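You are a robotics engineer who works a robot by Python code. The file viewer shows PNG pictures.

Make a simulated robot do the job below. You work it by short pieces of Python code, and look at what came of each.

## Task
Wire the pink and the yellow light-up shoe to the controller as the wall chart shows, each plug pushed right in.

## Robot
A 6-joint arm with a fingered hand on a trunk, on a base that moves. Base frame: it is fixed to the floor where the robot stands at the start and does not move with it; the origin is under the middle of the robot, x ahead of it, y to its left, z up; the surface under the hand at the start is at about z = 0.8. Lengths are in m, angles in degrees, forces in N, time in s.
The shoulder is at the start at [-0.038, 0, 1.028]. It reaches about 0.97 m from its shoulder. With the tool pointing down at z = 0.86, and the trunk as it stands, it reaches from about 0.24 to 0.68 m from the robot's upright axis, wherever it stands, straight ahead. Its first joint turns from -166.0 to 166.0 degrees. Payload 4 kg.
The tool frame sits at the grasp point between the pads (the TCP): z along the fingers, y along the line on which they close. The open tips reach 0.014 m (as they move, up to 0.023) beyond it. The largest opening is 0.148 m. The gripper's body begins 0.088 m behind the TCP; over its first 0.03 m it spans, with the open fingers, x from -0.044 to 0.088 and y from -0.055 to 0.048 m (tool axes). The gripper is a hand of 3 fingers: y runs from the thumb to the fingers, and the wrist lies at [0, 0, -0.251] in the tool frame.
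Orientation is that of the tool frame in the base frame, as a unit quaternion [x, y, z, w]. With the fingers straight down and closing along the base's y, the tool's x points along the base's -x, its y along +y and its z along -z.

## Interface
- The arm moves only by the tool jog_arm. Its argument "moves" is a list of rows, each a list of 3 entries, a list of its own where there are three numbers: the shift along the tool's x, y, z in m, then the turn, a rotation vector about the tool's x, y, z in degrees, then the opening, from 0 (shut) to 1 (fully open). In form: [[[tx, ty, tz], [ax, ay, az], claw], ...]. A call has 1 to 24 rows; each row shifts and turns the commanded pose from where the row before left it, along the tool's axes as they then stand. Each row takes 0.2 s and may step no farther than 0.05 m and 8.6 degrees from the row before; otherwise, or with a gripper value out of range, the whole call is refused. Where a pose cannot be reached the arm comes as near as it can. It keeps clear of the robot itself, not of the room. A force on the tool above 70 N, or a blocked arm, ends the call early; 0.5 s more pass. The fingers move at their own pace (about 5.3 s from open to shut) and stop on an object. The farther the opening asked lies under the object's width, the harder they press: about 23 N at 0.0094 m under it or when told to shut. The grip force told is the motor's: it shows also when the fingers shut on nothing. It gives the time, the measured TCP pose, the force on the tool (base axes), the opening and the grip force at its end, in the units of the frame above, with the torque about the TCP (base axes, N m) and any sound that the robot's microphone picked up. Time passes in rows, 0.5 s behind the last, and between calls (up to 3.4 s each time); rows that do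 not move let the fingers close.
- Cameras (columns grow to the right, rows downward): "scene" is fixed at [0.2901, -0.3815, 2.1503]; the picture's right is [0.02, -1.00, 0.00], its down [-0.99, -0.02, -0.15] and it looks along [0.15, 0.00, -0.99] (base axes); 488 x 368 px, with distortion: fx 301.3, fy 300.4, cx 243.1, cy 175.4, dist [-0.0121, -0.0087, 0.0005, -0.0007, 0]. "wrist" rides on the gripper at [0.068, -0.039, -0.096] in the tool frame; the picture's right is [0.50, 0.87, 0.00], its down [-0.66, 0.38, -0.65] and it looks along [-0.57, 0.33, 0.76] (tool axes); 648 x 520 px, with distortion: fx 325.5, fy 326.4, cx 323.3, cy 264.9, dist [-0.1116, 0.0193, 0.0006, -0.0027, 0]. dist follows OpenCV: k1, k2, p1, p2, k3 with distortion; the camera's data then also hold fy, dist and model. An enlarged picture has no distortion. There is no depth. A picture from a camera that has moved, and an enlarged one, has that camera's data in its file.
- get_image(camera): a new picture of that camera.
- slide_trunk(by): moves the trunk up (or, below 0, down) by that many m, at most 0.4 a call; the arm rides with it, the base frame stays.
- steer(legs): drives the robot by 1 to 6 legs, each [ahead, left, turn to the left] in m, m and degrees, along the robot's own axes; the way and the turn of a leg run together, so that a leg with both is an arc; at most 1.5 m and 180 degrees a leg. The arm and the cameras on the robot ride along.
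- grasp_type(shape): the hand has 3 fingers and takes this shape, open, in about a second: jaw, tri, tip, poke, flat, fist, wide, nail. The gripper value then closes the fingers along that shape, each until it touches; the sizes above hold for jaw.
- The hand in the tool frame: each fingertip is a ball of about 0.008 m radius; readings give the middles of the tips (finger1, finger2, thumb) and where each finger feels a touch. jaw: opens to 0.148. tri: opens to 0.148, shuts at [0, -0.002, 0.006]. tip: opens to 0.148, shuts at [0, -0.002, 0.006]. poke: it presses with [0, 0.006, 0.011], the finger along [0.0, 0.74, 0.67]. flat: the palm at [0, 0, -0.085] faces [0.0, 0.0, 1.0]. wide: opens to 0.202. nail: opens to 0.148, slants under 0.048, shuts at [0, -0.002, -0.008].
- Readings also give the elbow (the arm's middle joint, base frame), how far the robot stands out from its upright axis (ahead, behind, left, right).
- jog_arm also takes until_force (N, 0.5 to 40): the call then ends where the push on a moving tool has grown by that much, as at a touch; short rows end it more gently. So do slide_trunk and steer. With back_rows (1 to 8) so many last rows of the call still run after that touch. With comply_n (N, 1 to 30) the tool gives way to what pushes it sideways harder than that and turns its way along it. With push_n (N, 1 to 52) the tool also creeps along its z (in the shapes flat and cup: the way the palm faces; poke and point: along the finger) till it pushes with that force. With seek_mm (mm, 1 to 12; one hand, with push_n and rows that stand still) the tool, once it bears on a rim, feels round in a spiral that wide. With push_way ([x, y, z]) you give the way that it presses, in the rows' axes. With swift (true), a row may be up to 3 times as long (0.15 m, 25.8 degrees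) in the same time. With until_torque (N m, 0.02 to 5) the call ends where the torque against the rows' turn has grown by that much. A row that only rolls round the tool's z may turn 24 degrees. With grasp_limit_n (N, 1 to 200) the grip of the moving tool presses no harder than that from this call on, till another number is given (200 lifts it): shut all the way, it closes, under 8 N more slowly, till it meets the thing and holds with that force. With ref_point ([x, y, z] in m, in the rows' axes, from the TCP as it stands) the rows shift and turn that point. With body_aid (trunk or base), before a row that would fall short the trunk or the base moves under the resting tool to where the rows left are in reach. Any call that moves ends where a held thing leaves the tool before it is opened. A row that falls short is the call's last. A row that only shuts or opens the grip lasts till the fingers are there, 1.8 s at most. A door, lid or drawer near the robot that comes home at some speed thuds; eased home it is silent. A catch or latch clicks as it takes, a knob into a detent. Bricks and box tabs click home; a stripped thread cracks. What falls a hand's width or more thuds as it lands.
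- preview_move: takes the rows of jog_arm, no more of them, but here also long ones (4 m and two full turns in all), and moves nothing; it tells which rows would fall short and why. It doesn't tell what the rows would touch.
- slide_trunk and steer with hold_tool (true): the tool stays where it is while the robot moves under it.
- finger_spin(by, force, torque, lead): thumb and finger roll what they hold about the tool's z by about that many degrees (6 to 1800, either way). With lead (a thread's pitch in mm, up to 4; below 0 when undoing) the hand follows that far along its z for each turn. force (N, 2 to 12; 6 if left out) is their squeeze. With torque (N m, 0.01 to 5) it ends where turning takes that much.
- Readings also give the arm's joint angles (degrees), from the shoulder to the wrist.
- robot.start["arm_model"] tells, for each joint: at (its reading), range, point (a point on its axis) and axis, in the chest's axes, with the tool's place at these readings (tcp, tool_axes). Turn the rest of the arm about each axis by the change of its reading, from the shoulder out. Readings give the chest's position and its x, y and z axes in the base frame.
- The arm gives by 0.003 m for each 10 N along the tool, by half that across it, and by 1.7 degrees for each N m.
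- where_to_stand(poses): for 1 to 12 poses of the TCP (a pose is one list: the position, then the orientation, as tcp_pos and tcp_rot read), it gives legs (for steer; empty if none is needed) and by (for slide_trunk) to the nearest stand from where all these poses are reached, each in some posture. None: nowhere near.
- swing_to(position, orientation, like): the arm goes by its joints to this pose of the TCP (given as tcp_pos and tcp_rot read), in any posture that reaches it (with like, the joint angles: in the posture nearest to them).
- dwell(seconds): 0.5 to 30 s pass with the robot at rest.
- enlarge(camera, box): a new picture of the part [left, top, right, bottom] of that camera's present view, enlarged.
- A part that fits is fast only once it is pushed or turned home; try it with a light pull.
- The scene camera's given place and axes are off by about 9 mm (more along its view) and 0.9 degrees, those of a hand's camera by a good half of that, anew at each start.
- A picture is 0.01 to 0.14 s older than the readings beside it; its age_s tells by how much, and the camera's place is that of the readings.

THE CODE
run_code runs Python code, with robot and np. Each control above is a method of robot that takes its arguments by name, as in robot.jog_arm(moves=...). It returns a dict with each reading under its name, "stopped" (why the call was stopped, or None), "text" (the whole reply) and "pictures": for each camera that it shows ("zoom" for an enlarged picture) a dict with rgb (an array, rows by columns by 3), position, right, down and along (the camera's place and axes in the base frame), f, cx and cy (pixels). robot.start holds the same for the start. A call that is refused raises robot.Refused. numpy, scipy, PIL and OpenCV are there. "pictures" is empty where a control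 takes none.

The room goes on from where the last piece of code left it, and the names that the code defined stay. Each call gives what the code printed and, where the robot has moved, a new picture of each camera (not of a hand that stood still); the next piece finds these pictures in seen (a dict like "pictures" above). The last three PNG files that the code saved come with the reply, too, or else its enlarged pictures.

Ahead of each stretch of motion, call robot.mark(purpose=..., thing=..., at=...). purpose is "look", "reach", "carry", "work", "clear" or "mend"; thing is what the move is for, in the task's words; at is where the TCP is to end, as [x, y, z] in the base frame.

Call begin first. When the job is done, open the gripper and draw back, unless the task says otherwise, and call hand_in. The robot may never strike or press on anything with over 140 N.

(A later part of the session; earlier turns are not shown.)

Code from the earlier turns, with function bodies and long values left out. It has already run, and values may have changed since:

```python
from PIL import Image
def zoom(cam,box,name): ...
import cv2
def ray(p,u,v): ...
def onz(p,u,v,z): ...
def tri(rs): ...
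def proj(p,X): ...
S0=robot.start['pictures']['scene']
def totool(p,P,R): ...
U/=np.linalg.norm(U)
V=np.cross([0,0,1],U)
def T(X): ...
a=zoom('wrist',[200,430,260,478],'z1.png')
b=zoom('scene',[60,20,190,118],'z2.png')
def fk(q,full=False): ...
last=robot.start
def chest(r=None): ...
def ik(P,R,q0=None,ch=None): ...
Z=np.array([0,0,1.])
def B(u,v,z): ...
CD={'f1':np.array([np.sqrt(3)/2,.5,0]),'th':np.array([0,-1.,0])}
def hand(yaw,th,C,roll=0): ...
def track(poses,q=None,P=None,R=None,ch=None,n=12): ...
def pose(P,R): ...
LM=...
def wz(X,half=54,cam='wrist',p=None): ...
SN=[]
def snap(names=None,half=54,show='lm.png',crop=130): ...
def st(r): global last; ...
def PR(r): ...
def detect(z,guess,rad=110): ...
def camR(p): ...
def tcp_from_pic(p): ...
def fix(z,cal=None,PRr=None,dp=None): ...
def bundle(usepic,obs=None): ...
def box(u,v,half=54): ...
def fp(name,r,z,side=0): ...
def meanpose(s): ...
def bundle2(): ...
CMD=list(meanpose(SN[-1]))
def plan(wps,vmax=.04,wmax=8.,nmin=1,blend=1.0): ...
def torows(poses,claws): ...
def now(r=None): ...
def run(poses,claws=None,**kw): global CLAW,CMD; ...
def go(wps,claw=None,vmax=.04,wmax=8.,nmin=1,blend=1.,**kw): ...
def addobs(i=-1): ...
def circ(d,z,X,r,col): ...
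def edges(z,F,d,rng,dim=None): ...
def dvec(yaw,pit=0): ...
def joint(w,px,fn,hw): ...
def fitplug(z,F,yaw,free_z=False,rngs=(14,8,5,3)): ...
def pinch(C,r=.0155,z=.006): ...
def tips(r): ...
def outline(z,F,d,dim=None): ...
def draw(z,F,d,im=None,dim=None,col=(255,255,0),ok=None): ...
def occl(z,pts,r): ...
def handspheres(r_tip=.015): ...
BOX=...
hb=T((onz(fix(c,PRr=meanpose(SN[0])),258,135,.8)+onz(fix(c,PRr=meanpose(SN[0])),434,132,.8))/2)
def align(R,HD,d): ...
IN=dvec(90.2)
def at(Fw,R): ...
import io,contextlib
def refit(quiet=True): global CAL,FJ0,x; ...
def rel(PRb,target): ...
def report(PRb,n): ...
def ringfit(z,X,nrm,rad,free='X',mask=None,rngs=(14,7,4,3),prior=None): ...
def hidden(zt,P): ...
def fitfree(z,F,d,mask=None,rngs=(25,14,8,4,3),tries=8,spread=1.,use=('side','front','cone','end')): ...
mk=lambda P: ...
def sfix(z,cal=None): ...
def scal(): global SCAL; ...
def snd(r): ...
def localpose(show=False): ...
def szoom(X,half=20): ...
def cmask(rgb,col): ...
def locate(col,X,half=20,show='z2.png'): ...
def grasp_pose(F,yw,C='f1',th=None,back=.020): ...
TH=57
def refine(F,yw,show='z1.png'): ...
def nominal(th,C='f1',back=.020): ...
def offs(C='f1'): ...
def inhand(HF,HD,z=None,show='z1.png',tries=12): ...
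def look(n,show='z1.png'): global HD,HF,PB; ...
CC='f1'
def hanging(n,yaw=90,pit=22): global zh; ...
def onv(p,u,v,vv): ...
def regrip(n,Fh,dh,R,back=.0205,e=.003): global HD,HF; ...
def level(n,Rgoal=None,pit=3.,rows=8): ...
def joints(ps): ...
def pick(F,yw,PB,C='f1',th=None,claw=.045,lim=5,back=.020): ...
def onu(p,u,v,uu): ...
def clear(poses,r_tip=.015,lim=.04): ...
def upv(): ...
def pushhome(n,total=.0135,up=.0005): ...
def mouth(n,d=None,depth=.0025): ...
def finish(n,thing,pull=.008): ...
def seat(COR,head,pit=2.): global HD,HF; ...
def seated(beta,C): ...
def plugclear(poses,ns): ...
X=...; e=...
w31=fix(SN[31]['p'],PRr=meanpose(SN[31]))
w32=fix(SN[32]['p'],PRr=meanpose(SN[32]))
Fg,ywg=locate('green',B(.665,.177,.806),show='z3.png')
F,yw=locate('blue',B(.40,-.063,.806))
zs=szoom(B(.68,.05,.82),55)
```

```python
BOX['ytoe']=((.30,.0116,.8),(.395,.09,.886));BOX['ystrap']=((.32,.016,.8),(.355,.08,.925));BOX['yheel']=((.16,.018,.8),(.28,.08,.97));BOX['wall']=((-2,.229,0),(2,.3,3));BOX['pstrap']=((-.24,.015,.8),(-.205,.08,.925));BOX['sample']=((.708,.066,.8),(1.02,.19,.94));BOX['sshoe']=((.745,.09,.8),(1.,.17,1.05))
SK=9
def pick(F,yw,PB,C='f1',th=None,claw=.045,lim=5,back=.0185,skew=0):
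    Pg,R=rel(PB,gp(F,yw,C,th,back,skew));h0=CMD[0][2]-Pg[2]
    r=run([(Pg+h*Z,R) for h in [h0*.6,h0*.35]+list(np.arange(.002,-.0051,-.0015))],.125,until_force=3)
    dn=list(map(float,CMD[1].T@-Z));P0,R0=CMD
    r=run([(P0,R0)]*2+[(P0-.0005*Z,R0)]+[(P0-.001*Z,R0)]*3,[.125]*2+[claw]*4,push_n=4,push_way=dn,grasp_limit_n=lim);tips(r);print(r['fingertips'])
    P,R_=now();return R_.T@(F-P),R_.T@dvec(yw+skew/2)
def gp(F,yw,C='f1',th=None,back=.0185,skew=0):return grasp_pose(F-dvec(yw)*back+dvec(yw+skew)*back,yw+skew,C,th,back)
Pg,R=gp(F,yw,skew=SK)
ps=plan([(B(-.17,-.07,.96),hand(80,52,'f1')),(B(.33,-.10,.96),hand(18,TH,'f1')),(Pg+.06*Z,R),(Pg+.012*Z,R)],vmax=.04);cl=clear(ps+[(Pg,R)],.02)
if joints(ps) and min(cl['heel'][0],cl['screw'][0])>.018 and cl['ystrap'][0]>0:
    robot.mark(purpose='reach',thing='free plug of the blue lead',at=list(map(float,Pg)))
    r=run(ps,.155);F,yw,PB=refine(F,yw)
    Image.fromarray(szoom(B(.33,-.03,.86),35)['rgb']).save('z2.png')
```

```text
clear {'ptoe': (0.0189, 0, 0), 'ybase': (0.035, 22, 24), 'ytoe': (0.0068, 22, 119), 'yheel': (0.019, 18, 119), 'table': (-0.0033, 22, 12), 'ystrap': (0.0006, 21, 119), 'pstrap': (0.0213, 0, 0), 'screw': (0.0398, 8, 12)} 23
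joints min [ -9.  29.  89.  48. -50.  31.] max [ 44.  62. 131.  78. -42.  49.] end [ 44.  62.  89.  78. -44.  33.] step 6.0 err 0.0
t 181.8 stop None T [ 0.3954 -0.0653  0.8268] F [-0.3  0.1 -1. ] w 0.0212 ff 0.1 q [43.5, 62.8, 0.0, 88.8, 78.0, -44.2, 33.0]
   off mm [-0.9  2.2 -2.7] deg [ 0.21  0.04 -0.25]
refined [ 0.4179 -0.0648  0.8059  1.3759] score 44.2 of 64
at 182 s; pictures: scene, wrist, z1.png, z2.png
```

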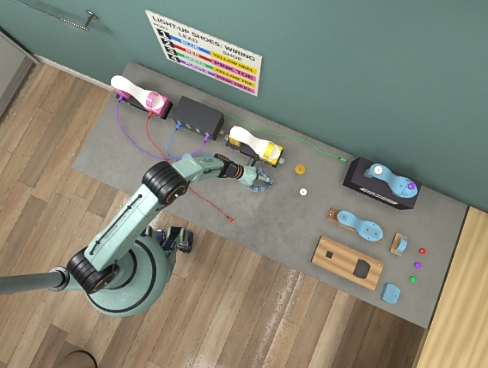

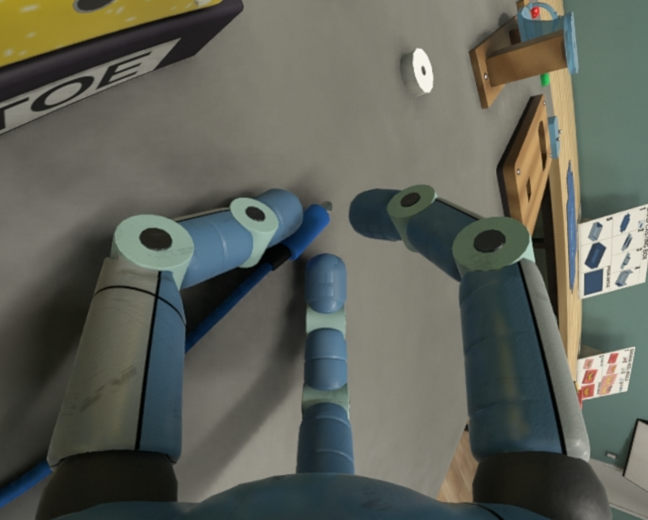

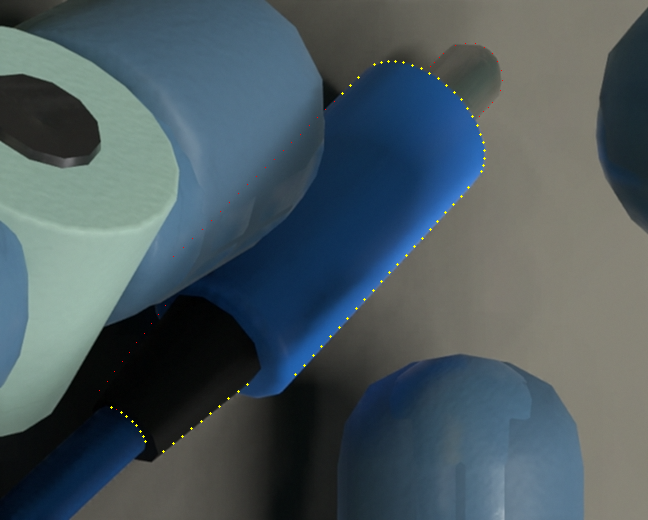

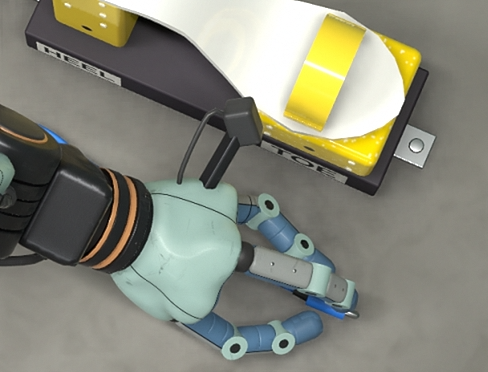

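```python
HF,HD=pick(F,yw,PB,skew=SK)
CORR=B(.0985,.0115,.904)
robot.mark(purpose='carry',thing='blue plug to the yellow heel',at=list(map(float,at(LM['yH'],hand(90,57,'f1'))[0])))
r=go([(CMD[0]+.025*Z-.008*V,CMD[1])],vmax=.008);tips(r)
HF,HD=inhand(HF,HD);offs()
if not r['stopped'] and r['finger_force']>1.5:
    Rc=align(hand(130,TH,'f1'),HD,dvec(130,2))
    ps=plan([at(B(.35,-.17,.87),hand(45,TH,'f1')),at(B(.24,-.13,.905),hand(105,TH,'f1')),at(CORR+dvec(130)*.02+Z*.033-V*.02+U*.005,Rc),at(CORR+dvec(130)*.019+Z*.018,Rc)],vmax=.03,wmax=7);cl=clear(ps)
    if joints(ps) and min(cl['heel'][0],cl['screw'][0])>.015 and cl['yheel'][0]>0:
        r=run(ps);tips(r);HF,HD=inhand(HF,HD);offs();PB=localpose()
        Image.fromarray(szoom(B(.15,-.08,.84),60)['rgb']).resize((976,744)).save('z2.png')
```

```text
t 183.6 stop stopped in row 6: the force on the tool changed by as much as was asked; the commanded pose now lies on the row's line, as far along as the tool got T [ 0.398  -0.0662  0.8195] F [-0.   0.1  0.5] w 0.0183 ff 0.0 q [43.8, 63.8, 0.0, 88.1, 77.0, -44.2, 33.2]
   off mm [-0.9  1.6  3.1] deg [ 0.11 -0.08  0.09]
t 185.9 stop None T [ 0.3975 -0.0662  0.8167] F [-0.6  1.9  3.9] w 0.0127 ff 5.0 q [43.7, 64.2, 0.0, 88.0, 76.6, -44.3, 33.7]
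   off mm [-0.5 -0.2 -1.2] deg [ 0.14 -0.07  0.07]
   tips [array([ 0.4028, -0.0641,  0.8212]), array([ 0.4011, -0.0782,  0.8101]), array([ 0.3961, -0.0554,  0.8086])]
   touch [None, (array([ 0.4009, -0.0723,  0.8069]), array([ 1. , -6.1,  2.5])), (array([ 0.3988, -0.0584,  0.8046]), array([-3.7,  1.9,  3.9]))]
[[0.0063, 0.0022, 0.0025], [-0.0105, 0.0081, 0.0049], [-0.0002, -0.0129, 0.0052]]
t 187.5 stop None T [ 0.3965 -0.0736  0.8405] F [-0.5 -0.2  0. ] w 0.0137 ff 3.0 q [44.1, 60.3, 0.0, 91.8, 76.4, -44.1, 33.5]
   off mm [-0.5  0.6 -1.3] deg [-0.16  0.03 -0.08]
   tips [array([ 0.4055, -0.0718,  0.8476]), array([ 0.3997, -0.0845,  0.8312]), array([ 0.3946, -0.0616,  0.8321])]
   touch [None, (array([ 0.399 , -0.0801,  0.8301]), array([ 1.5, -4.3,  0.7])), (array([ 0.3956, -0.0679,  0.8287]), array([-5.8,  4.1,  1.6]))]
in hand: score 32.2 of 58 med 0.45 shift mm [-1.3 -1.5  0.3] turn 1.9 F [-0.0011  0.0019  0.0232] d [0.4195 0.3749 0.8267]
   pinch above axis mm 3.9 behind front 19.4 | top finger above 19.7 behind 10.7 beta 33.7
clear {'ctrl': (0.0126, 23, 18), 'ytoe': (0.0356, 0, 119), 'yheel': (-0.0016, 23, 15), 'table': (0.025, 0, 21), 'ystrap': (0.0155, 0, 119)} 24
joints min [ 44.  43.  94. -93. -60.  36.] max [ 72.  59. 134.  73. -44.  97.] end [ 52.  50.  95. -93. -60.  97.] step 14.0 err 0.0
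at 187 s; pictures: scene, wrist, z1.png
```

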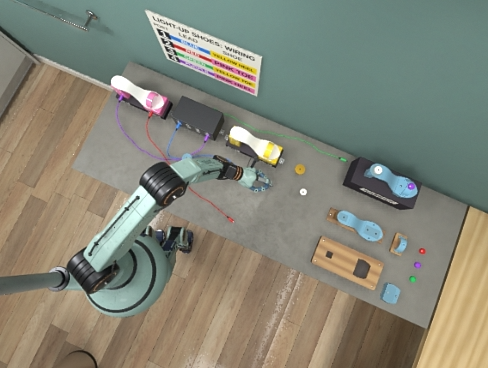

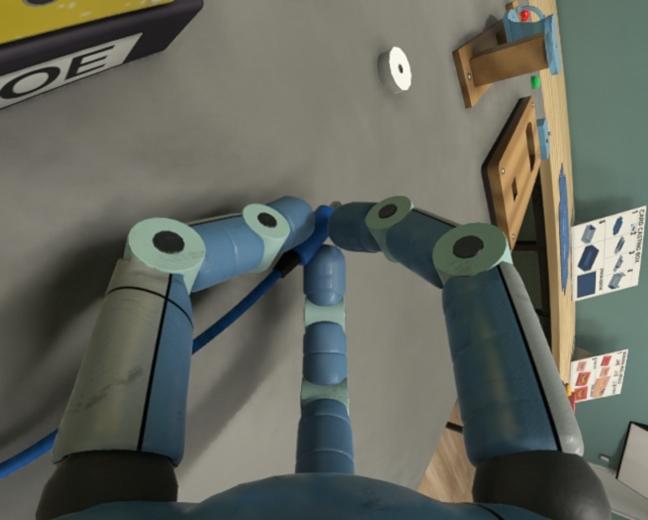

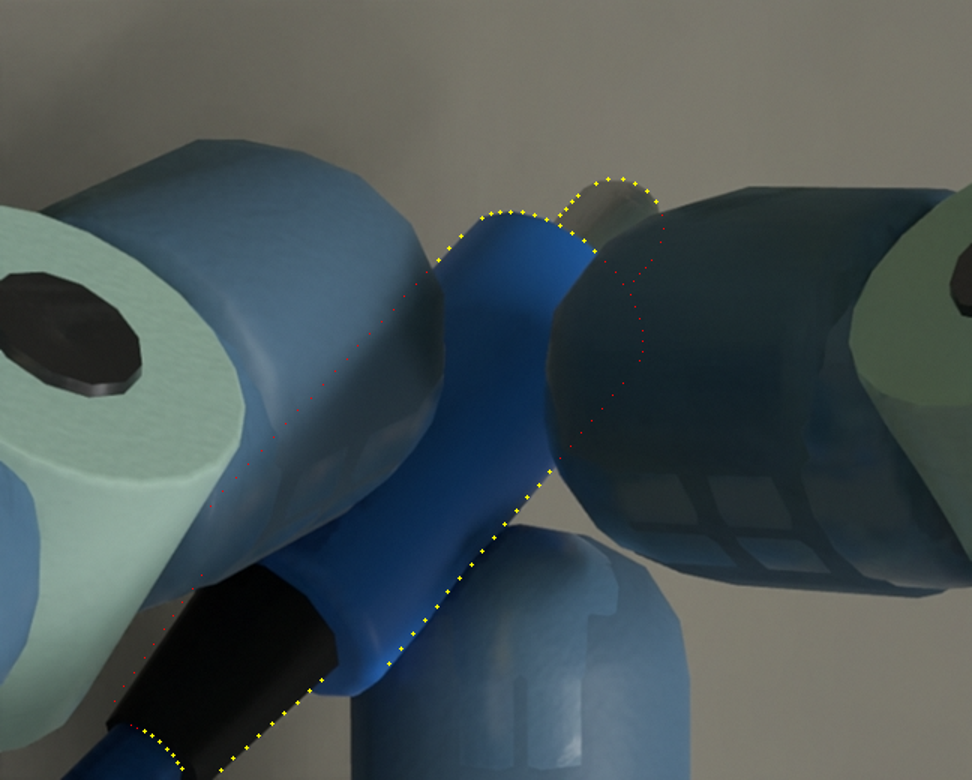

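```python
w19=fix(SN[19]['p'],PRr=meanpose(SN[19]));print(T(onv(w19,535,210,.023)),T(onv(w19,527,52,.023)),T(onv(w19,300,150,.023)),T(onv(w31,338,178,.026)),T(onv(w31,422,178,.026)))
BOX['yheel']=((.169,.025,.8),(.216,.075,.97));BOX['ysole']=((.163,.018,.945),(.28,.08,.985))
Rc=align(hand(130,TH,'f1'),HD,dvec(124,2))
ps=plan([at(B(.35,-.17,.87),hand(45,TH,'f1')),at(B(.24,-.13,.905),hand(105,TH,'f1')),at(CORR+dvec(124)*.02+Z*.033-V*.025+U*.005,Rc),at(CORR+dvec(124)*.019+Z*.018,Rc)],vmax=.03,wmax=7);cl=clear(ps)
if joints(ps) and min(cl['heel'][0],cl['screw'][0])>.015 and min(cl['yheel'][0],cl['ysole'][0])>0.005:
    r=run(ps);tips(r);HF,HD=inhand(HF,HD);offs();PB=localpose()
    Image.fromarray(szoom(B(.15,-.08,.84),60)['rgb']).resize((976,744)).save('z2.png')
```

```text
[-0.3456  0.023   0.9335] [-0.4005  0.023   0.9385] [-0.3907  0.023   0.8409] [0.1661 0.026  0.8417] [0.2169 0.026  0.8371]
clear {'ctrl': (0.0122, 23, 18), 'ytoe': (0.0356, 0, 119), 'yheel': (0.0131, 23, 15), 'table': (0.025, 0, 21), 'ystrap': (0.0156, 0, 119), 'ysole': (0.0078, 23, 15)} 24
joints min [ 44.  43.  94. -86. -60.  36.] max [ 72.  59. 134.  73. -44.  94.] end [ 51.  48. 100. -86. -56.  94.] step 14.0 err 0.0
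t 192.6 stop None T [0.101  0.013  0.9326] F [ 0.1 -0.3 -0.3] w 0.0113 ff 3.2 q [51.3, 48.5, 0.0, 99.4, -85.9, -56.5, 94.4]
   off mm [ 1.9  2.3 -1.3] deg [-0.06  0.4  -0.3 ]
   tips [array([0.0954, 0.02  , 0.9395]), array([0.1091, 0.023 , 0.9244]), array([0.0912, 0.0071, 0.9239])]
   touch [None, (array([0.1044, 0.0186, 0.9223]), array([ 1.5, -6.6,  0.8])), (array([0.0961, 0.0103, 0.9223]), array([-4.5,  4.2,  0.2]))]
in hand: score 36.2 of 58 med 0.32 shift mm [0.2 0.7 0.5] turn 2.1 F [-0.0004  0.002   0.0237] d [0.442  0.3462 0.8275]
   pinch above axis mm 3.9 behind front 18.5 | top finger above 19.0 behind 11.1 beta 33.9
at 193 s; pictures: scene, wrist, z1.png, z2.png
```

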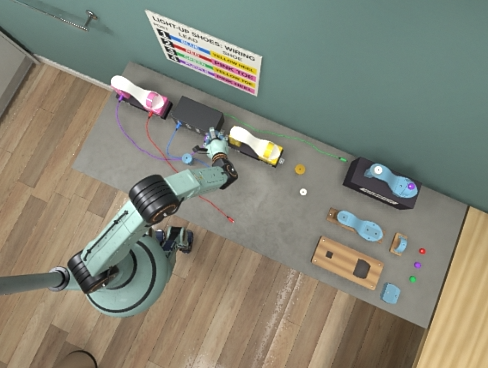

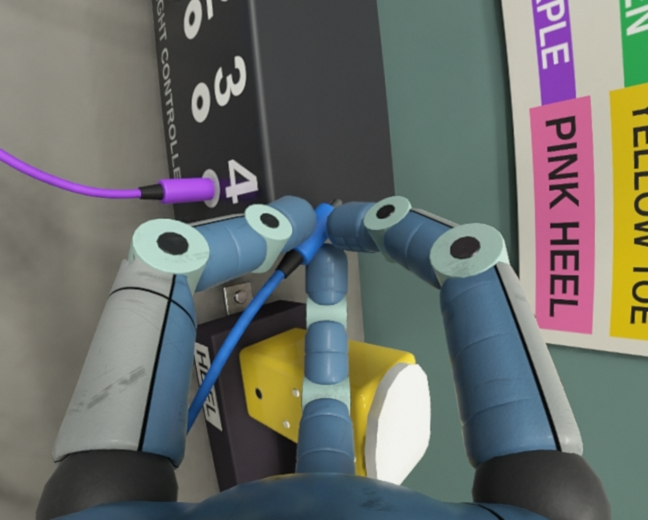

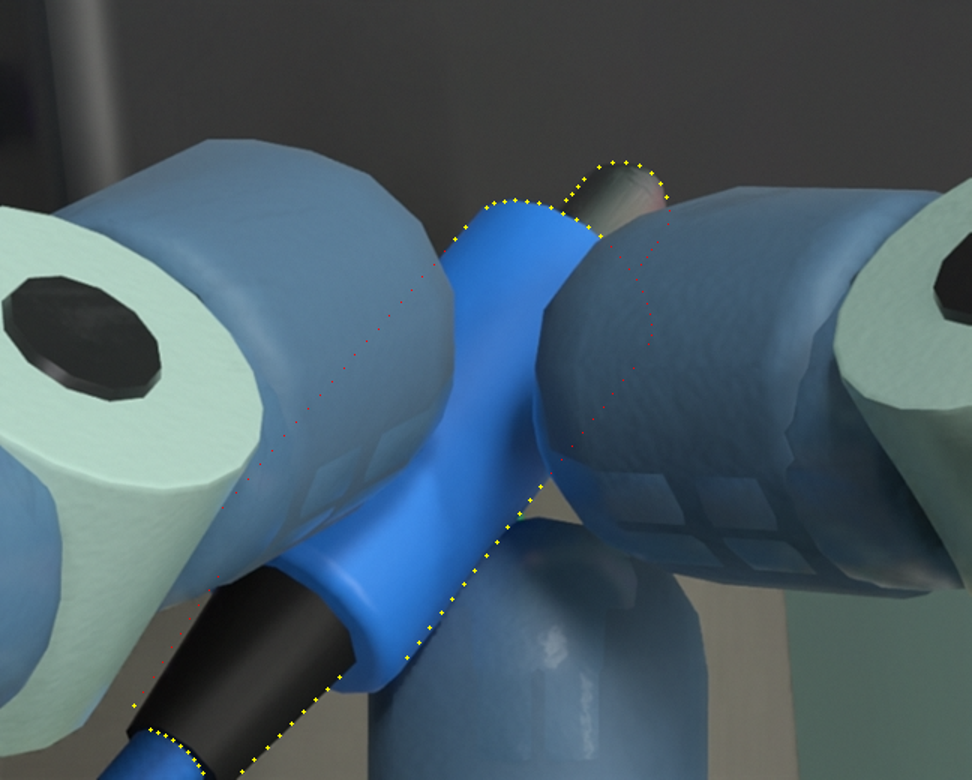

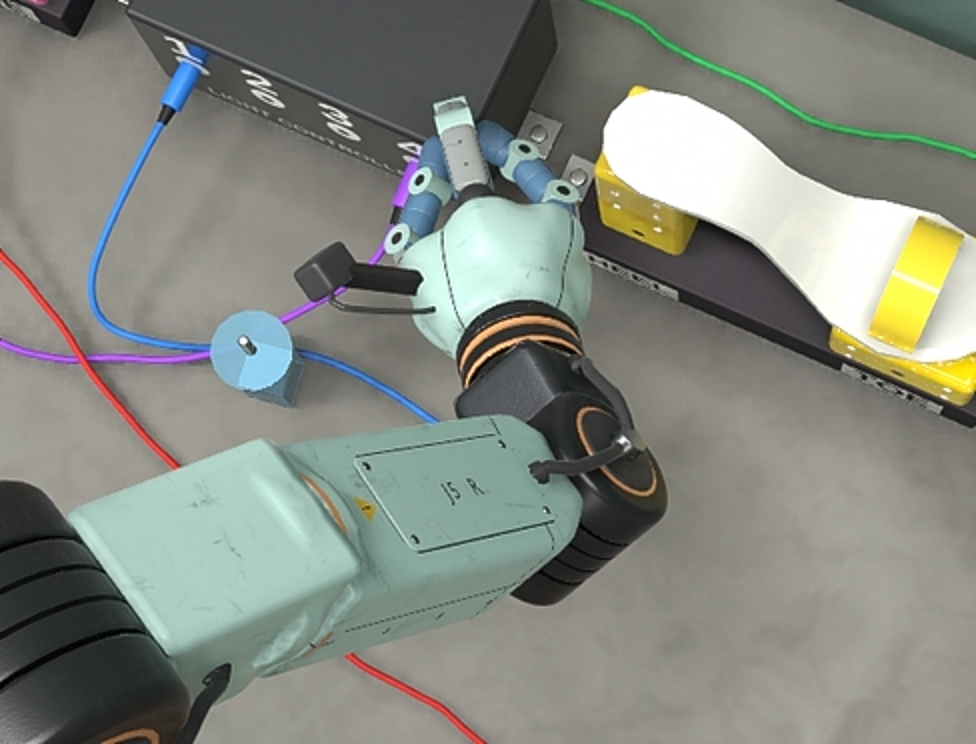

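```python
def heelcheck():
    z=szoom(B(hb[0],hb[1],.877),20);h=cv2.cvtColor(z['rgb'],cv2.COLOR_RGB2HSV).astype(int);m=((abs(h[...,0]-101)<6)&(h[...,2]>185)&(h[...,1]>60)&(h[...,1]<150)).astype(np.uint8)
    m=cv2.morphologyEx(m,cv2.MORPH_OPEN,np.ones((15,15)));ys,xs=np.nonzero(m)
    if len(xs)<500:print('heel hidden');return
    c_,r_=cv2.minEnclosingCircle(np.stack([xs,ys],1));print('heel top',T(onz(z,*c_,.877)),round(r_/z['f']*1.33,4))
heelcheck()
r=seat(CORR,127)
if r['finger_force']>1.5 and all(t is not None for t in r['touch']):
    Ri=align(hand(90,57,'f1'),HD,IN)
    ps=plan([(CMD[0]+.012*Z-.003*dvec(127),CMD[1]),at(B(.115,-.025,.915),align(hand(112,57,'f1'),HD,dvec(110))),at(LM['yH']-IN*.028+Z*.015,Ri),at(LM['yH']-IN*.018,Ri)],vmax=.02,wmax=6);cl=clear(ps)
    if joints(ps) and min(cl['yheel'][0],cl['ysole'][0])>0.004:
        robot.mark(purpose='carry',thing='blue plug to the yellow heel',at=list(map(float,at(LM['yH'],Ri)[0])))
        r=run(ps);tips(r);HF,HD=inhand(HF,HD,box(325,222,62));offs();snap(show=None);addobs();PB=refit();report(PB,'yH')
```

```text
heel top [ 0.0346 -0.1234  0.877 ] 0.0224
t 194.7 stop stopped in row 7: the force on the tool changed by as much as was asked; the commanded pose now lies on the row's line, as far along as the tool got T [0.0994 0.0087 0.9211] F [-0.2 -0.8  2.6] w 0.0125 ff 4.0 q [51.5, 49.9, 0.0, 99.1, -86.8, -57.0, 93.3]
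   off mm [0.8 1.7 2.8] deg [-0.14  0.52 -0.29]
   tips [array([0.095 , 0.0137, 0.9273]), array([0.1076, 0.0166, 0.9138]), array([0.0901, 0.0009, 0.9138])]
   touch [None, (array([0.1014, 0.0147, 0.9116]), array([ 2.5, -5.3,  3.5])), (array([0.094 , 0.0049, 0.9115]), array([-4.3,  3.9,  1.5]))]
t 197.0 stop None T [0.1003 0.0095 0.9151] F [-0.   0.3  2.1] w 0.0171 ff 0.0 q [51.4, 50.7, 0.0, 98.6, -86.5, -57.0, 92.9]
   off mm [ 0.7  0.8 -0. ] deg [ 0.03  0.03 -0.02]
   tips [array([0.0942, 0.0155, 0.9237]), array([0.1092, 0.0188, 0.9064]), array([ 0.09  , -0.0003,  0.906 ])]
   touch [(array([0.0927, 0.0165, 0.9161]), array([-4.6, -3.1,  5.5])), None, None]
t 198.4 stop None T [0.1003 0.0096 0.9149] F [ 0.1 -0.2  0.5] w 0.0088 ff 2.8 q [51.4, 50.7, 0.0, 98.6, -86.5, -57.0, 92.8]
   off mm [-0.   0.1 -0.2] deg [-0.05  0.02  0.04]
   tips [array([0.0919, 0.0187, 0.9231]), array([0.1071, 0.0188, 0.9058]), array([0.091 , 0.0038, 0.9068])]
   touch [(array([0.0921, 0.0187, 0.9167]), array([-4.9, -2.6,  3.3])), (array([0.1031, 0.0146, 0.9087]), array([ 4.8, -3.9, -1.9])), (array([0.0935, 0.0073, 0.9087]), array([-0.2,  4.7, -0.2]))]
[[0.0119, 0.0073, 0.0062], [-0.0112, 0.0073, 0.0068], [0.0002, -0.0115, 0.0059]] -0.00825374363641651
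in hand: score 30.7 of 78 med 0.39 shift mm [-6.8  4.6  5. ] turn 31.8 F [-0.0122  0.0084  0.0273] d [-0.0867  0.2782  0.9566]
   pinch above axis mm 2.1 behind front 23.5 | top finger above 21.9 behind 22.6 beta 3.8
clear {'ctrl': (0.0028, 0, 9), 'ybase': (0.0227, 13, 9), 'yheel': (0.0148, 0, 15), 'table': (0.0128, 13, 117), 'ysole': (0.0219, 0, 15)} 14
joints min [ 52.  50.  99. -86. -87.  62.] max [ 60.  70. 107. -52. -57.  93.] end [ 58.  70. 103. -52. -86.  62.] step 6.0 err 0.0
t 201.5 stop None T [ 0.1886 -0.0217  0.8619] F [ 0.3  0.1 -1. ] w 0.0089 ff 2.3 q [58.3, 69.8, 0.0, 102.9, -51.5, -86.3, 62.0]
   off mm [ 1.2  0.  -1.3] deg [ 0.11 -0.33 -0.08]
   tips [array([ 0.1855, -0.0147,  0.8748]), array([ 0.1978, -0.0129,  0.8553]), array([ 0.1775, -0.0192,  0.8546])]
   touch [(array([ 0.1842, -0.0118,  0.8675]), array([-5.5, -4.3,  3.8])), (array([ 0.1926, -0.0165,  0.8566]), array([ 4.3, -4.3, -2.1])), (array([ 0.1815, -0.0179,  0.8568]), array([-0.5,  4.7, -0.1]))]
in hand: score 29.9 of 84 med 0.47 shift mm [ 1.8 -1.  -1.8] turn 6.2 F [-0.0125  0.0076  0.0251] d [-0.1922  0.288   0.9382]
   pinch above axis mm 0.5 behind front 22.1 | top finger above 20.5 behind 22.5 beta -1.4
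40 yT [-5.5 -1.1] [4.2 6.8]
cal [-1.9861  0.9593 -2.3444] [-0.3052 -0.3305 -0.0277] sd [0.3171 0.2026 0.427 ] [0.0444 0.0379 0.0522]
pin tip - socket mm [  2.4 -10.8  -1.9] yaw 86.0 pitch -4.4
at 202 s; pictures: scene, wrist, z1.png
```

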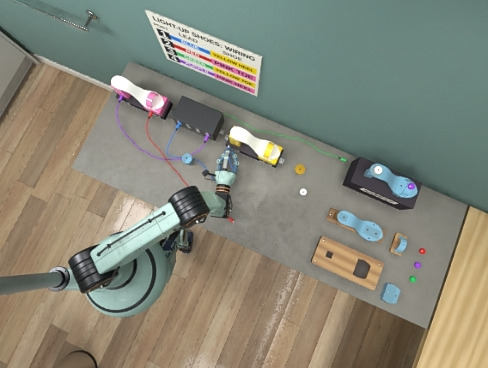

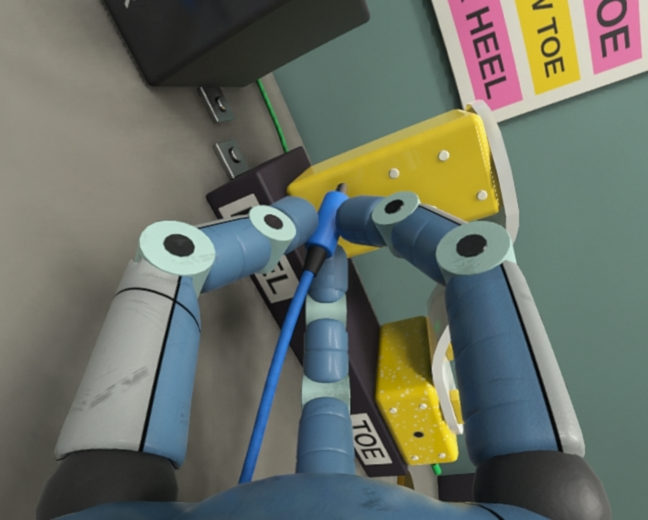

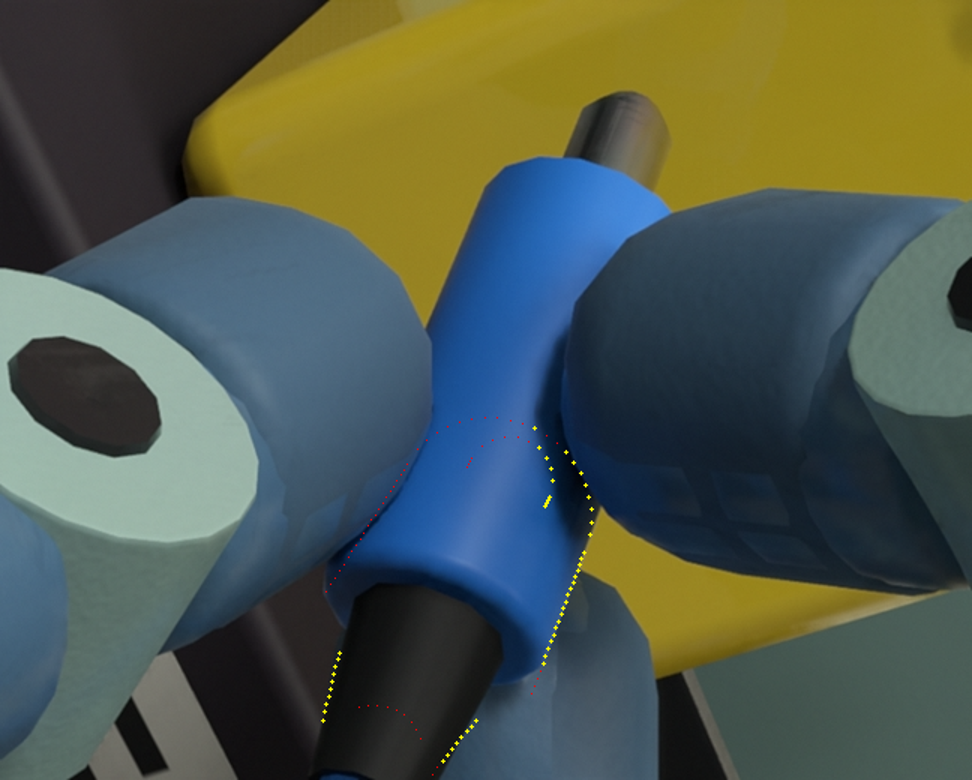

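```python
def sane():
    dd=[np.linalg.norm(np.cross(np.array(t)-HF,HD)) for t in (last.get('touch') or []) if t is not None];print('   touch radii',np.round(np.array(dd)*1000,1));return len(dd)>=2 and max(abs(np.array(dd)-.006))<.003
def inhand_multi(cands,z=None):
    z=z or box(325,224,64);res=[]
    for hf,hd in cands:
        with contextlib.redirect_stdout(io.StringIO()) as o_:f_,d_=inhand(hf,hd,z,show=None,tries=6)
        dd=[np.linalg.norm(np.cross(np.array(t)-f_,d_)) for t in last['touch'] if t is not None]
        res.append((float(o_.getvalue().split()[3])-(100 if max(abs(np.array(dd)-.006))>.003 else 0),f_,d_))
    _,f_,d_=max(res,key=lambda t:t[0]);return inhand(f_,d_,z,tries=1)
SEATED=[(np.array([.0097,.0024,.023]),np.array([.5365,.114,.8362])),(np.array([.0086,.004,.0224]),np.array([.5259,.2046,.8255])),(np.array([.0077,.0056,.021]),np.array([.49,.33,.8069]))]
HF,HD=inhand_multi(SEATED);offs()
if sane():
    Ri=align(hand(90,57,'f1'),HD,dvec(90.2,1));ps=plan([rel(PB,at(LM['yH']-IN*.018,Ri))],vmax=.01,wmax=6);cl=clear(ps)
    if joints(ps):r=run(ps);HF,HD=inhand(HF,HD,box(325,224,64),tries=4);offs();sane();snap(show=None);addobs();PB=refit();report(PB,'yH')
```

```text
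in hand: score 54.1 of 77 med 0.27 shift mm [-0. -0. -0.] turn 0.0 F [0.0075 0.0017 0.0234] d [0.4509 0.1006 0.8869]
   pinch above axis mm -4.3 behind front 21.6 | top finger above 13.6 behind 12.7 beta 26.4
   touch radii [5.7 5.  6.6]
clear {'ybase': (0.0197, 8, 18), 'yheel': (0.0219, 8, 0), 'table': (0.0154, 0, 117)} 9
joints min [ 47.  55. 104. -51. -86.  62.] max [ 58.  69. 117. -19. -62.  67.] end [ 47.  55. 117. -19. -62.  67.] step 6.0 err 0.0
t 203.8 stop None T [ 0.1904 -0.0186  0.8598] F [ 0.6  0.5 -0.3] w 0.0088 ff 2.9 q [46.7, 55.0, 0.0, 117.6, -18.5, -62.4, 66.4]
   off mm [-0.  -1.3  0.5] deg [-0.03 -0.39  0.11]
in hand: score 50.9 of 76 med 0.28 shift mm [-0.  -0.1 -0.1] turn 1.2 F [0.0078 0.0014 0.0232] d [0.4654 0.0873 0.8808]
   pinch above axis mm -3.9 behind front 21.7 | top finger above 13.3 behind 13.7 beta 26.9
   touch radii [7.2 5.2 6.5]
41 yH [-0.5 -0.6] [4.7 6.6]
cal [-1.9967  0.9656 -2.3349] [-0.3048 -0.3308 -0.0279] sd [0.2944 0.1903 0.4147] [0.044  0.0377 0.0504]
pin tip - socket mm [-2.1 -9.7  1.7] yaw 91.5 pitch 1.3
at 204 s; pictures: scene, wrist, z1.png
```

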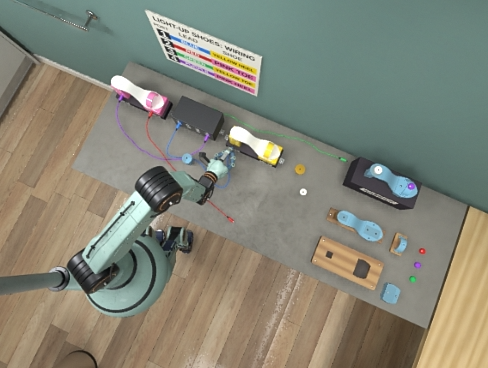

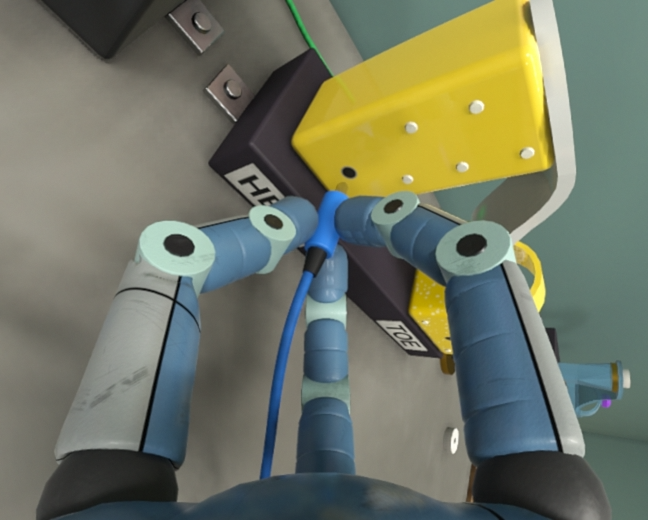

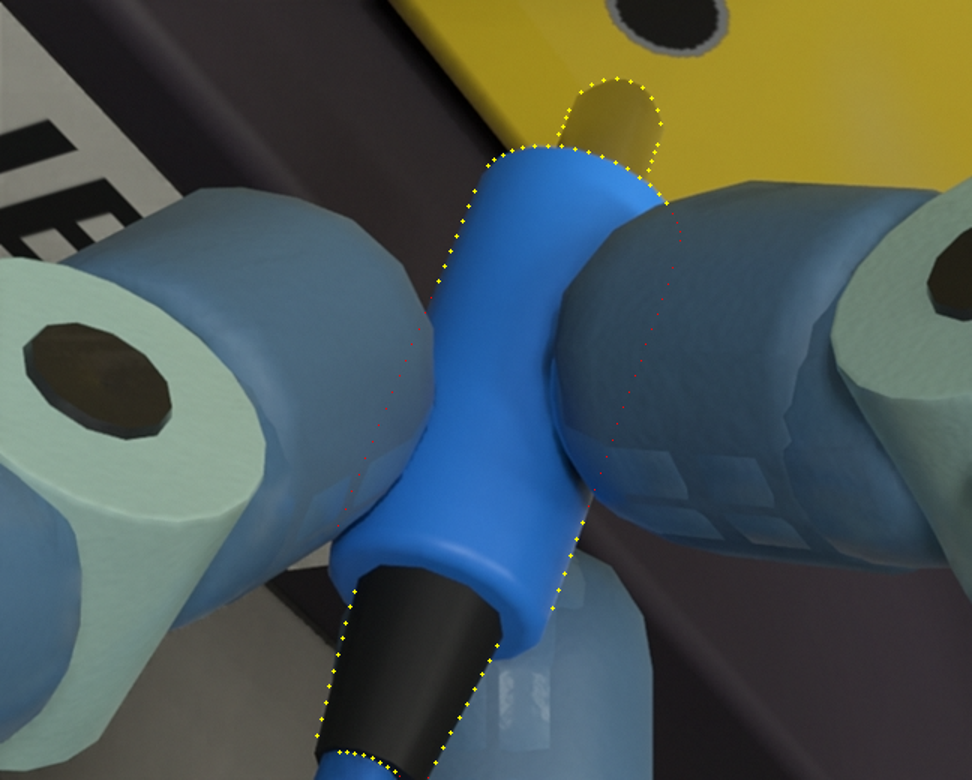

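```python
def look(n,show='z1.png'):
    global HF,HD,PB
    HF,HD=inhand(HF,HD,box(325,224,64),show=show,tries=4);offs(CC);PB=localpose();report(PB,n)
robot.mark(purpose='work',thing='push the blue plug into the yellow heel',at=list(map(float,at(LM['yH'],CMD[1])[0])))
if mouth('yH',dvec(90.2,2)):r=pushhome('yH',.014)
```

```text
t 205.3 stop None T [ 0.1918 -0.0066  0.858 ] F [-0.4 -1.5 -1.4] w 0.0089 ff 2.9 q [45.5, 55.8, 0.0, 115.5, -16.1, -61.3, 66.8]
   off mm [ 0.6 -2.1  1.1] deg [-0.31 -0.19 -0.09]
in hand: score 46.2 of 75 med 0.3 shift mm [ 0.6 -0.5 -1.4] turn 2.7 F [0.0075 0.0012 0.0221] d [0.424  0.1007 0.9   ]
   pinch above axis mm -4.9 behind front 20.1 | top finger above 12.7 behind 13.1 beta 24.9
no landmark
pin tip - socket mm [0.8 0.7 0.2] yaw 88.2 pitch -0.3
t 207.8 stop None T [0.1919 0.0042 0.858 ] F [  0.5 -12.4   3.1] w 0.0094 ff 12.2 q [45.0, 56.0, 0.0, 113.6, -15.7, -59.7, 67.2]
   off mm [ 0.1 -5.8  0.9] deg [-0.3  -0.23 -0.11]
   >> heard: snap
in hand: score 37.7 of 74 med 0.18 shift mm [-1.4  0.4 -0.1] turn 1.2 F [0.0058 0.0013 0.0223] d [0.4071 0.0908 0.9089]
   pinch above axis mm -4.4 behind front 20.1 | top finger above 12.7 behind 14.6 beta 23.6
pin tip - socket mm [ 1.2 10.6 -1.1] yaw 88.2 pitch -1.5
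   tips [array([0.1941, 0.0123, 0.867 ]), array([0.2008, 0.0047, 0.8493]), array([0.1811, 0.0082, 0.8511])]
   touch [(array([0.1931, 0.0153, 0.8612]), array([-2.9, -3.2,  5. ])), (array([0.1969, 0.0042, 0.8521]), array([ 3.7, -2.3, -2.2])), (array([0.1858, 0.008 , 0.8527]), array([-0.8,  4.9, -0.2]))]
at 208 s; pictures: scene, wrist, z1.png
```

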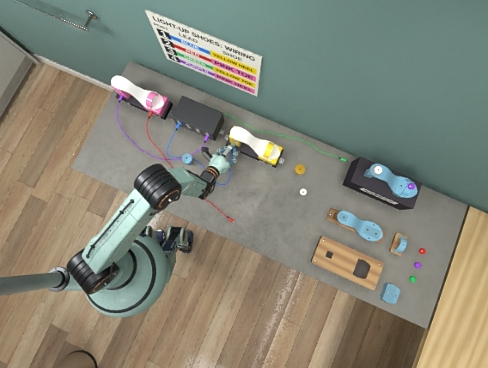

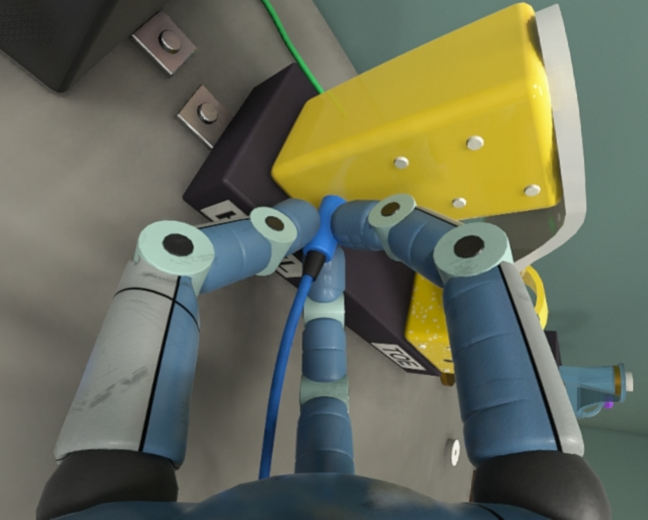

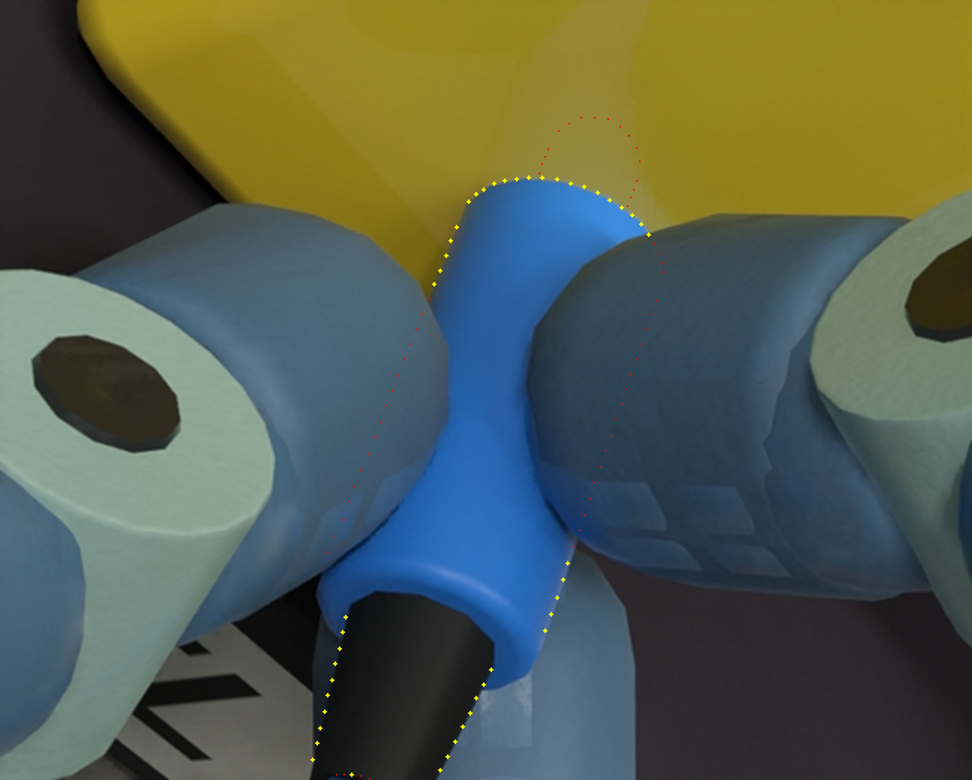

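```python
finish('yH','blue plug in the yellow heel',.0085)
cp,cR=chest();print('chest',T(cp),'axis',T([*last['robot x, y, heading'][:2],0]))
Pg,R=gp(Fg,ywg,'th',TH,.0185,10);clear([(Pg,R),(Pg+.012*Z,R)],.02)
for du,dv in((.36,.085),(.42,.085)):
    ch=(cp+du*U+dv*V,cR);print(du,dv)
    track([('up',CMD[0]+du*U+dv*V-.17*V+.15*Z,hand(45,50,'th')),('hover',Pg+.1*Z-.03*V,R),('grasp',Pg,R),('l1',B(.63,.12,1.1),hand(12,68,'th')),('l2',B(.60,.10,1.50),hand(12,78,'th')),('l3',B(.66,-.10,1.53),hand(12,78,'th'))],P=CMD[0]+du*U+dv*V,R=CMD[1],ch=ch)
Image.fromarray(szoom(B(.05,-.52,.8),75)['rgb']).resize((976,744)).save('z2.png');heelcheck()
```

```text
t 209.1 stop None T [0.1916 0.0021 0.8576] F [0.4 3.4 0.7] w 0.009 ff 6.3 q [45.2, 55.9, 0.0, 114.2, -15.9, -60.4, 67.1]
   off mm [-0.6  1.  -0.4] deg [-0.21 -0.23 -0.06]
   tips [array([0.1922, 0.0116, 0.8669]), array([0.2011, 0.0033, 0.8488]), array([0.181 , 0.0068, 0.8502])]
   touch [(array([0.1906, 0.0129, 0.8613]), array([-3.2, -3.8,  3.3])), (array([0.1951, 0.0025, 0.8515]), array([ 4.3, -4.2, -2.6])), (array([0.1852, 0.0072, 0.8519]), array([-0.2,  4.5,  0.1]))]
t 210.5 stop None T [0.1923 0.0007 0.858 ] F [-0.3 -0.1  0.7] w 0.0172 ff 0.1 q [45.3, 55.9, 0.0, 114.7, -15.9, -60.6, 67.0]
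   off mm [-0.1  0.2 -0.7] deg [-0.3  -0.18 -0.09]
t 211.6 stop None T [ 0.1934 -0.0092  0.8782] F [-0.7  0.3 -0.8] w 0.0168 ff 0.0 q [46.1, 52.4, 0.0, 117.6, -16.8, -60.2, 67.3]
   off mm [-1.2 -1.1 -1.3] deg [-0.3  -0.21 -0.08]
chest [ 0.0036 -0.6298  1.1545] axis [-0.0135 -0.5883  0.    ]
clear {'ytoe': (0.0273, 0, 117), 'wall': (0.0136, 0, 15), 'sample': (0.0221, 0, 18), 'table': (-0.0033, 0, 3)} 2
0.36 0.085
up [ 37.  11. 143.  44. -31. 165.] 0.0 max [ 45.  51. 143.  44.  69. 165.]
hover [ 33.  60.  71. 104. -51. 125.] 0.0 max [ 36.  60. 139. 104.  51. 163.]
grasp [ 32.  77.  51. 106. -52. 122.] 0.0 max [ 33.  77.  70. 106.  52. 125.]
l1 [ 28.  41.  82. 100. -62. 123.] 0.0 max [ 31.  74.  82. 105.  62. 127.]
l2 [ 26.  28.  45. 107. -79.  75.] 0.0 max [ 28.  39.  82. 107.  79. 120.]
l3 [ 38.  -6.  88. 108. -65.  81.] 0.0 max [ 38.  24.  88. 108.  78.  82.]
0.42 0.085
up [ 37.  11. 143.  44. -31. 165.] 0.0 max [ 45.  51. 143.  44.  69. 165.]
hover [ 27.  59.  73. 106. -54. 127.] 0.0 max [ 35.  59. 140. 106.  54. 163.]
grasp [ 27.  76.  54. 108. -55. 125.] 0.0 max [ 27.  76.  72. 108.  55. 128.]
l1 [ 23.  41.  83. 103. -66. 124.] 0.0 max [ 26.  72.  83. 106.  66. 129.]
l2 [ 19.  28.  44. 105. -85.  76.] 0.0 max [ 22.  38.  83. 106.  85. 122.]
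l3 [ 28.  -8.  89. 106. -75.  84.] 0.0 max [ 28.  24.  89. 106.  84.  84.]
heel top [ 0.0346 -0.1234  0.877 ] 0.0224
at 212 s; pictures: scene, wrist, z3.png, z2.png
```

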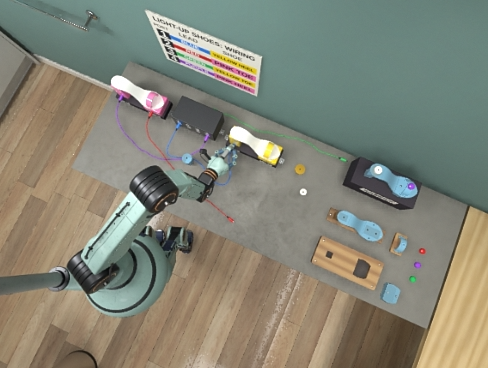

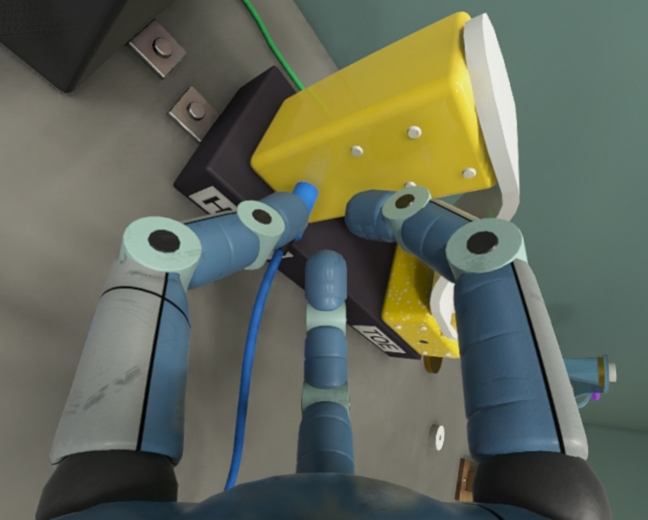

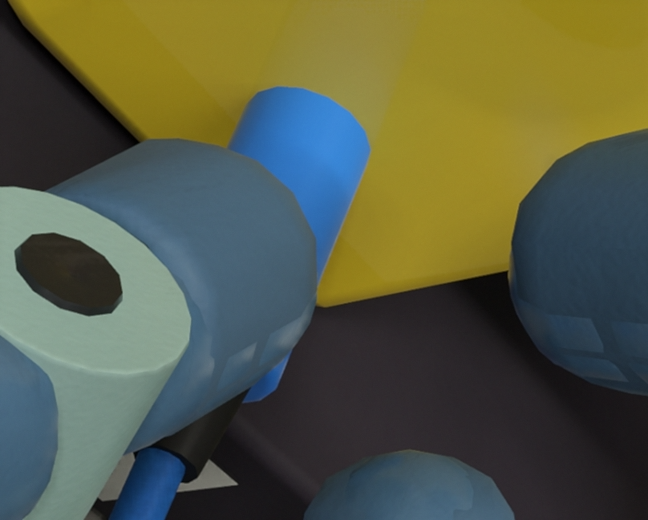

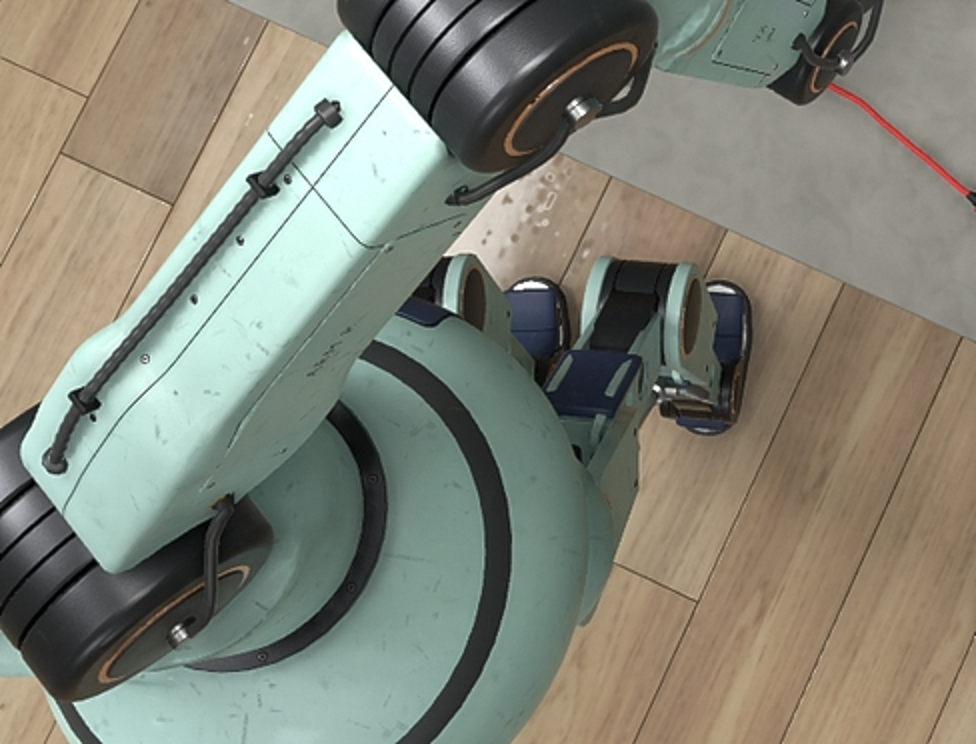

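```python
CC='th'
robot.mark(purpose='reach',thing='right plug of the green lead',at=list(map(float,Pg)))
ps=plan([(CMD[0]-.03*V+.06*Z,CMD[1]),(B(.21,-.13,1.03),hand(35,52,'th'))],vmax=.035,wmax=8);cl=clear(ps,.02)
if joints(ps):
    run(ps,.155);d=.40*U+.085*V
    r=st(robot.steer(legs=[[float(d[0]),float(d[1]),0]]));CMD=list(now());print(r['robot x, y, heading'])
    ps=plan([(Pg+.13*Z-.025*V-.01*U,R),(Pg+.045*Z-.008*V,R)],vmax=.03);cl=clear(ps,.02)
    if not r['stopped'] and joints(ps):
        r=run(ps);F,yw,PB=refine(Fg,ywg);Image.fromarray(szoom(B(.6,.14,.86),40)['rgb']).resize((976,744)).save('z2.png')
```

```text
clear {'ybase': (0.0332, 0, 18), 'yheel': (0.0143, 0, 0), 'ysole': (0.0198, 1, 3)} 24
joints min [ 31.  18. 118. -18. -70.  68.] max [ 48.  52. 136.  67. -35. 152.] end [ 33.  18. 132.  67. -35. 152.] step 6.0 err 0.0
t 216.7 stop None T [ 0.2094 -0.1297  1.0315] F [ 0.2 -0.1  0. ] w 0.0216 ff 0.1 q [32.4, 18.1, 0.0, 131.5, 67.8, -35.4, 151.2]
   off mm [-0.3  0.3  0.8] deg [-0.07 -0.36 -0.01]
t 221.0 stop None T [ 0.6178 -0.041   1.0307] F [-0.1 -0.7 -0.7] w 0.0216 ff 0.0 q [32.4, 18.1, 0.0, 131.5, 67.9, -35.5, 151.1]
[0.0717, -0.3192, -0.2]
clear {'wall': (0.0216, 12, 15), 'sample': (0.0221, 12, 18)} 13
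joints min [ 28.  19.  63.  69. -54. 126.] max [ 32.  68. 130. 106. -36. 151.] end [ 28.  68.  63. 106. -54. 126.] step 9.0 err 0.0
t 224.0 stop None T [0.6618 0.163  0.8613] F [ 0.4 -0.2  0.5] w 0.0216 ff 0.0 q [27.8, 68.0, 0.0, 63.3, 106.1, -53.8, 126.5]
   off mm [-0.5 -1.2 -1. ] deg [0.06 0.05 0.03]
refined [0.6823 0.1753 0.8045 2.4495] score 40.6 of 46
at 224 s; pictures: scene, wrist, z1.png, z2.png
```

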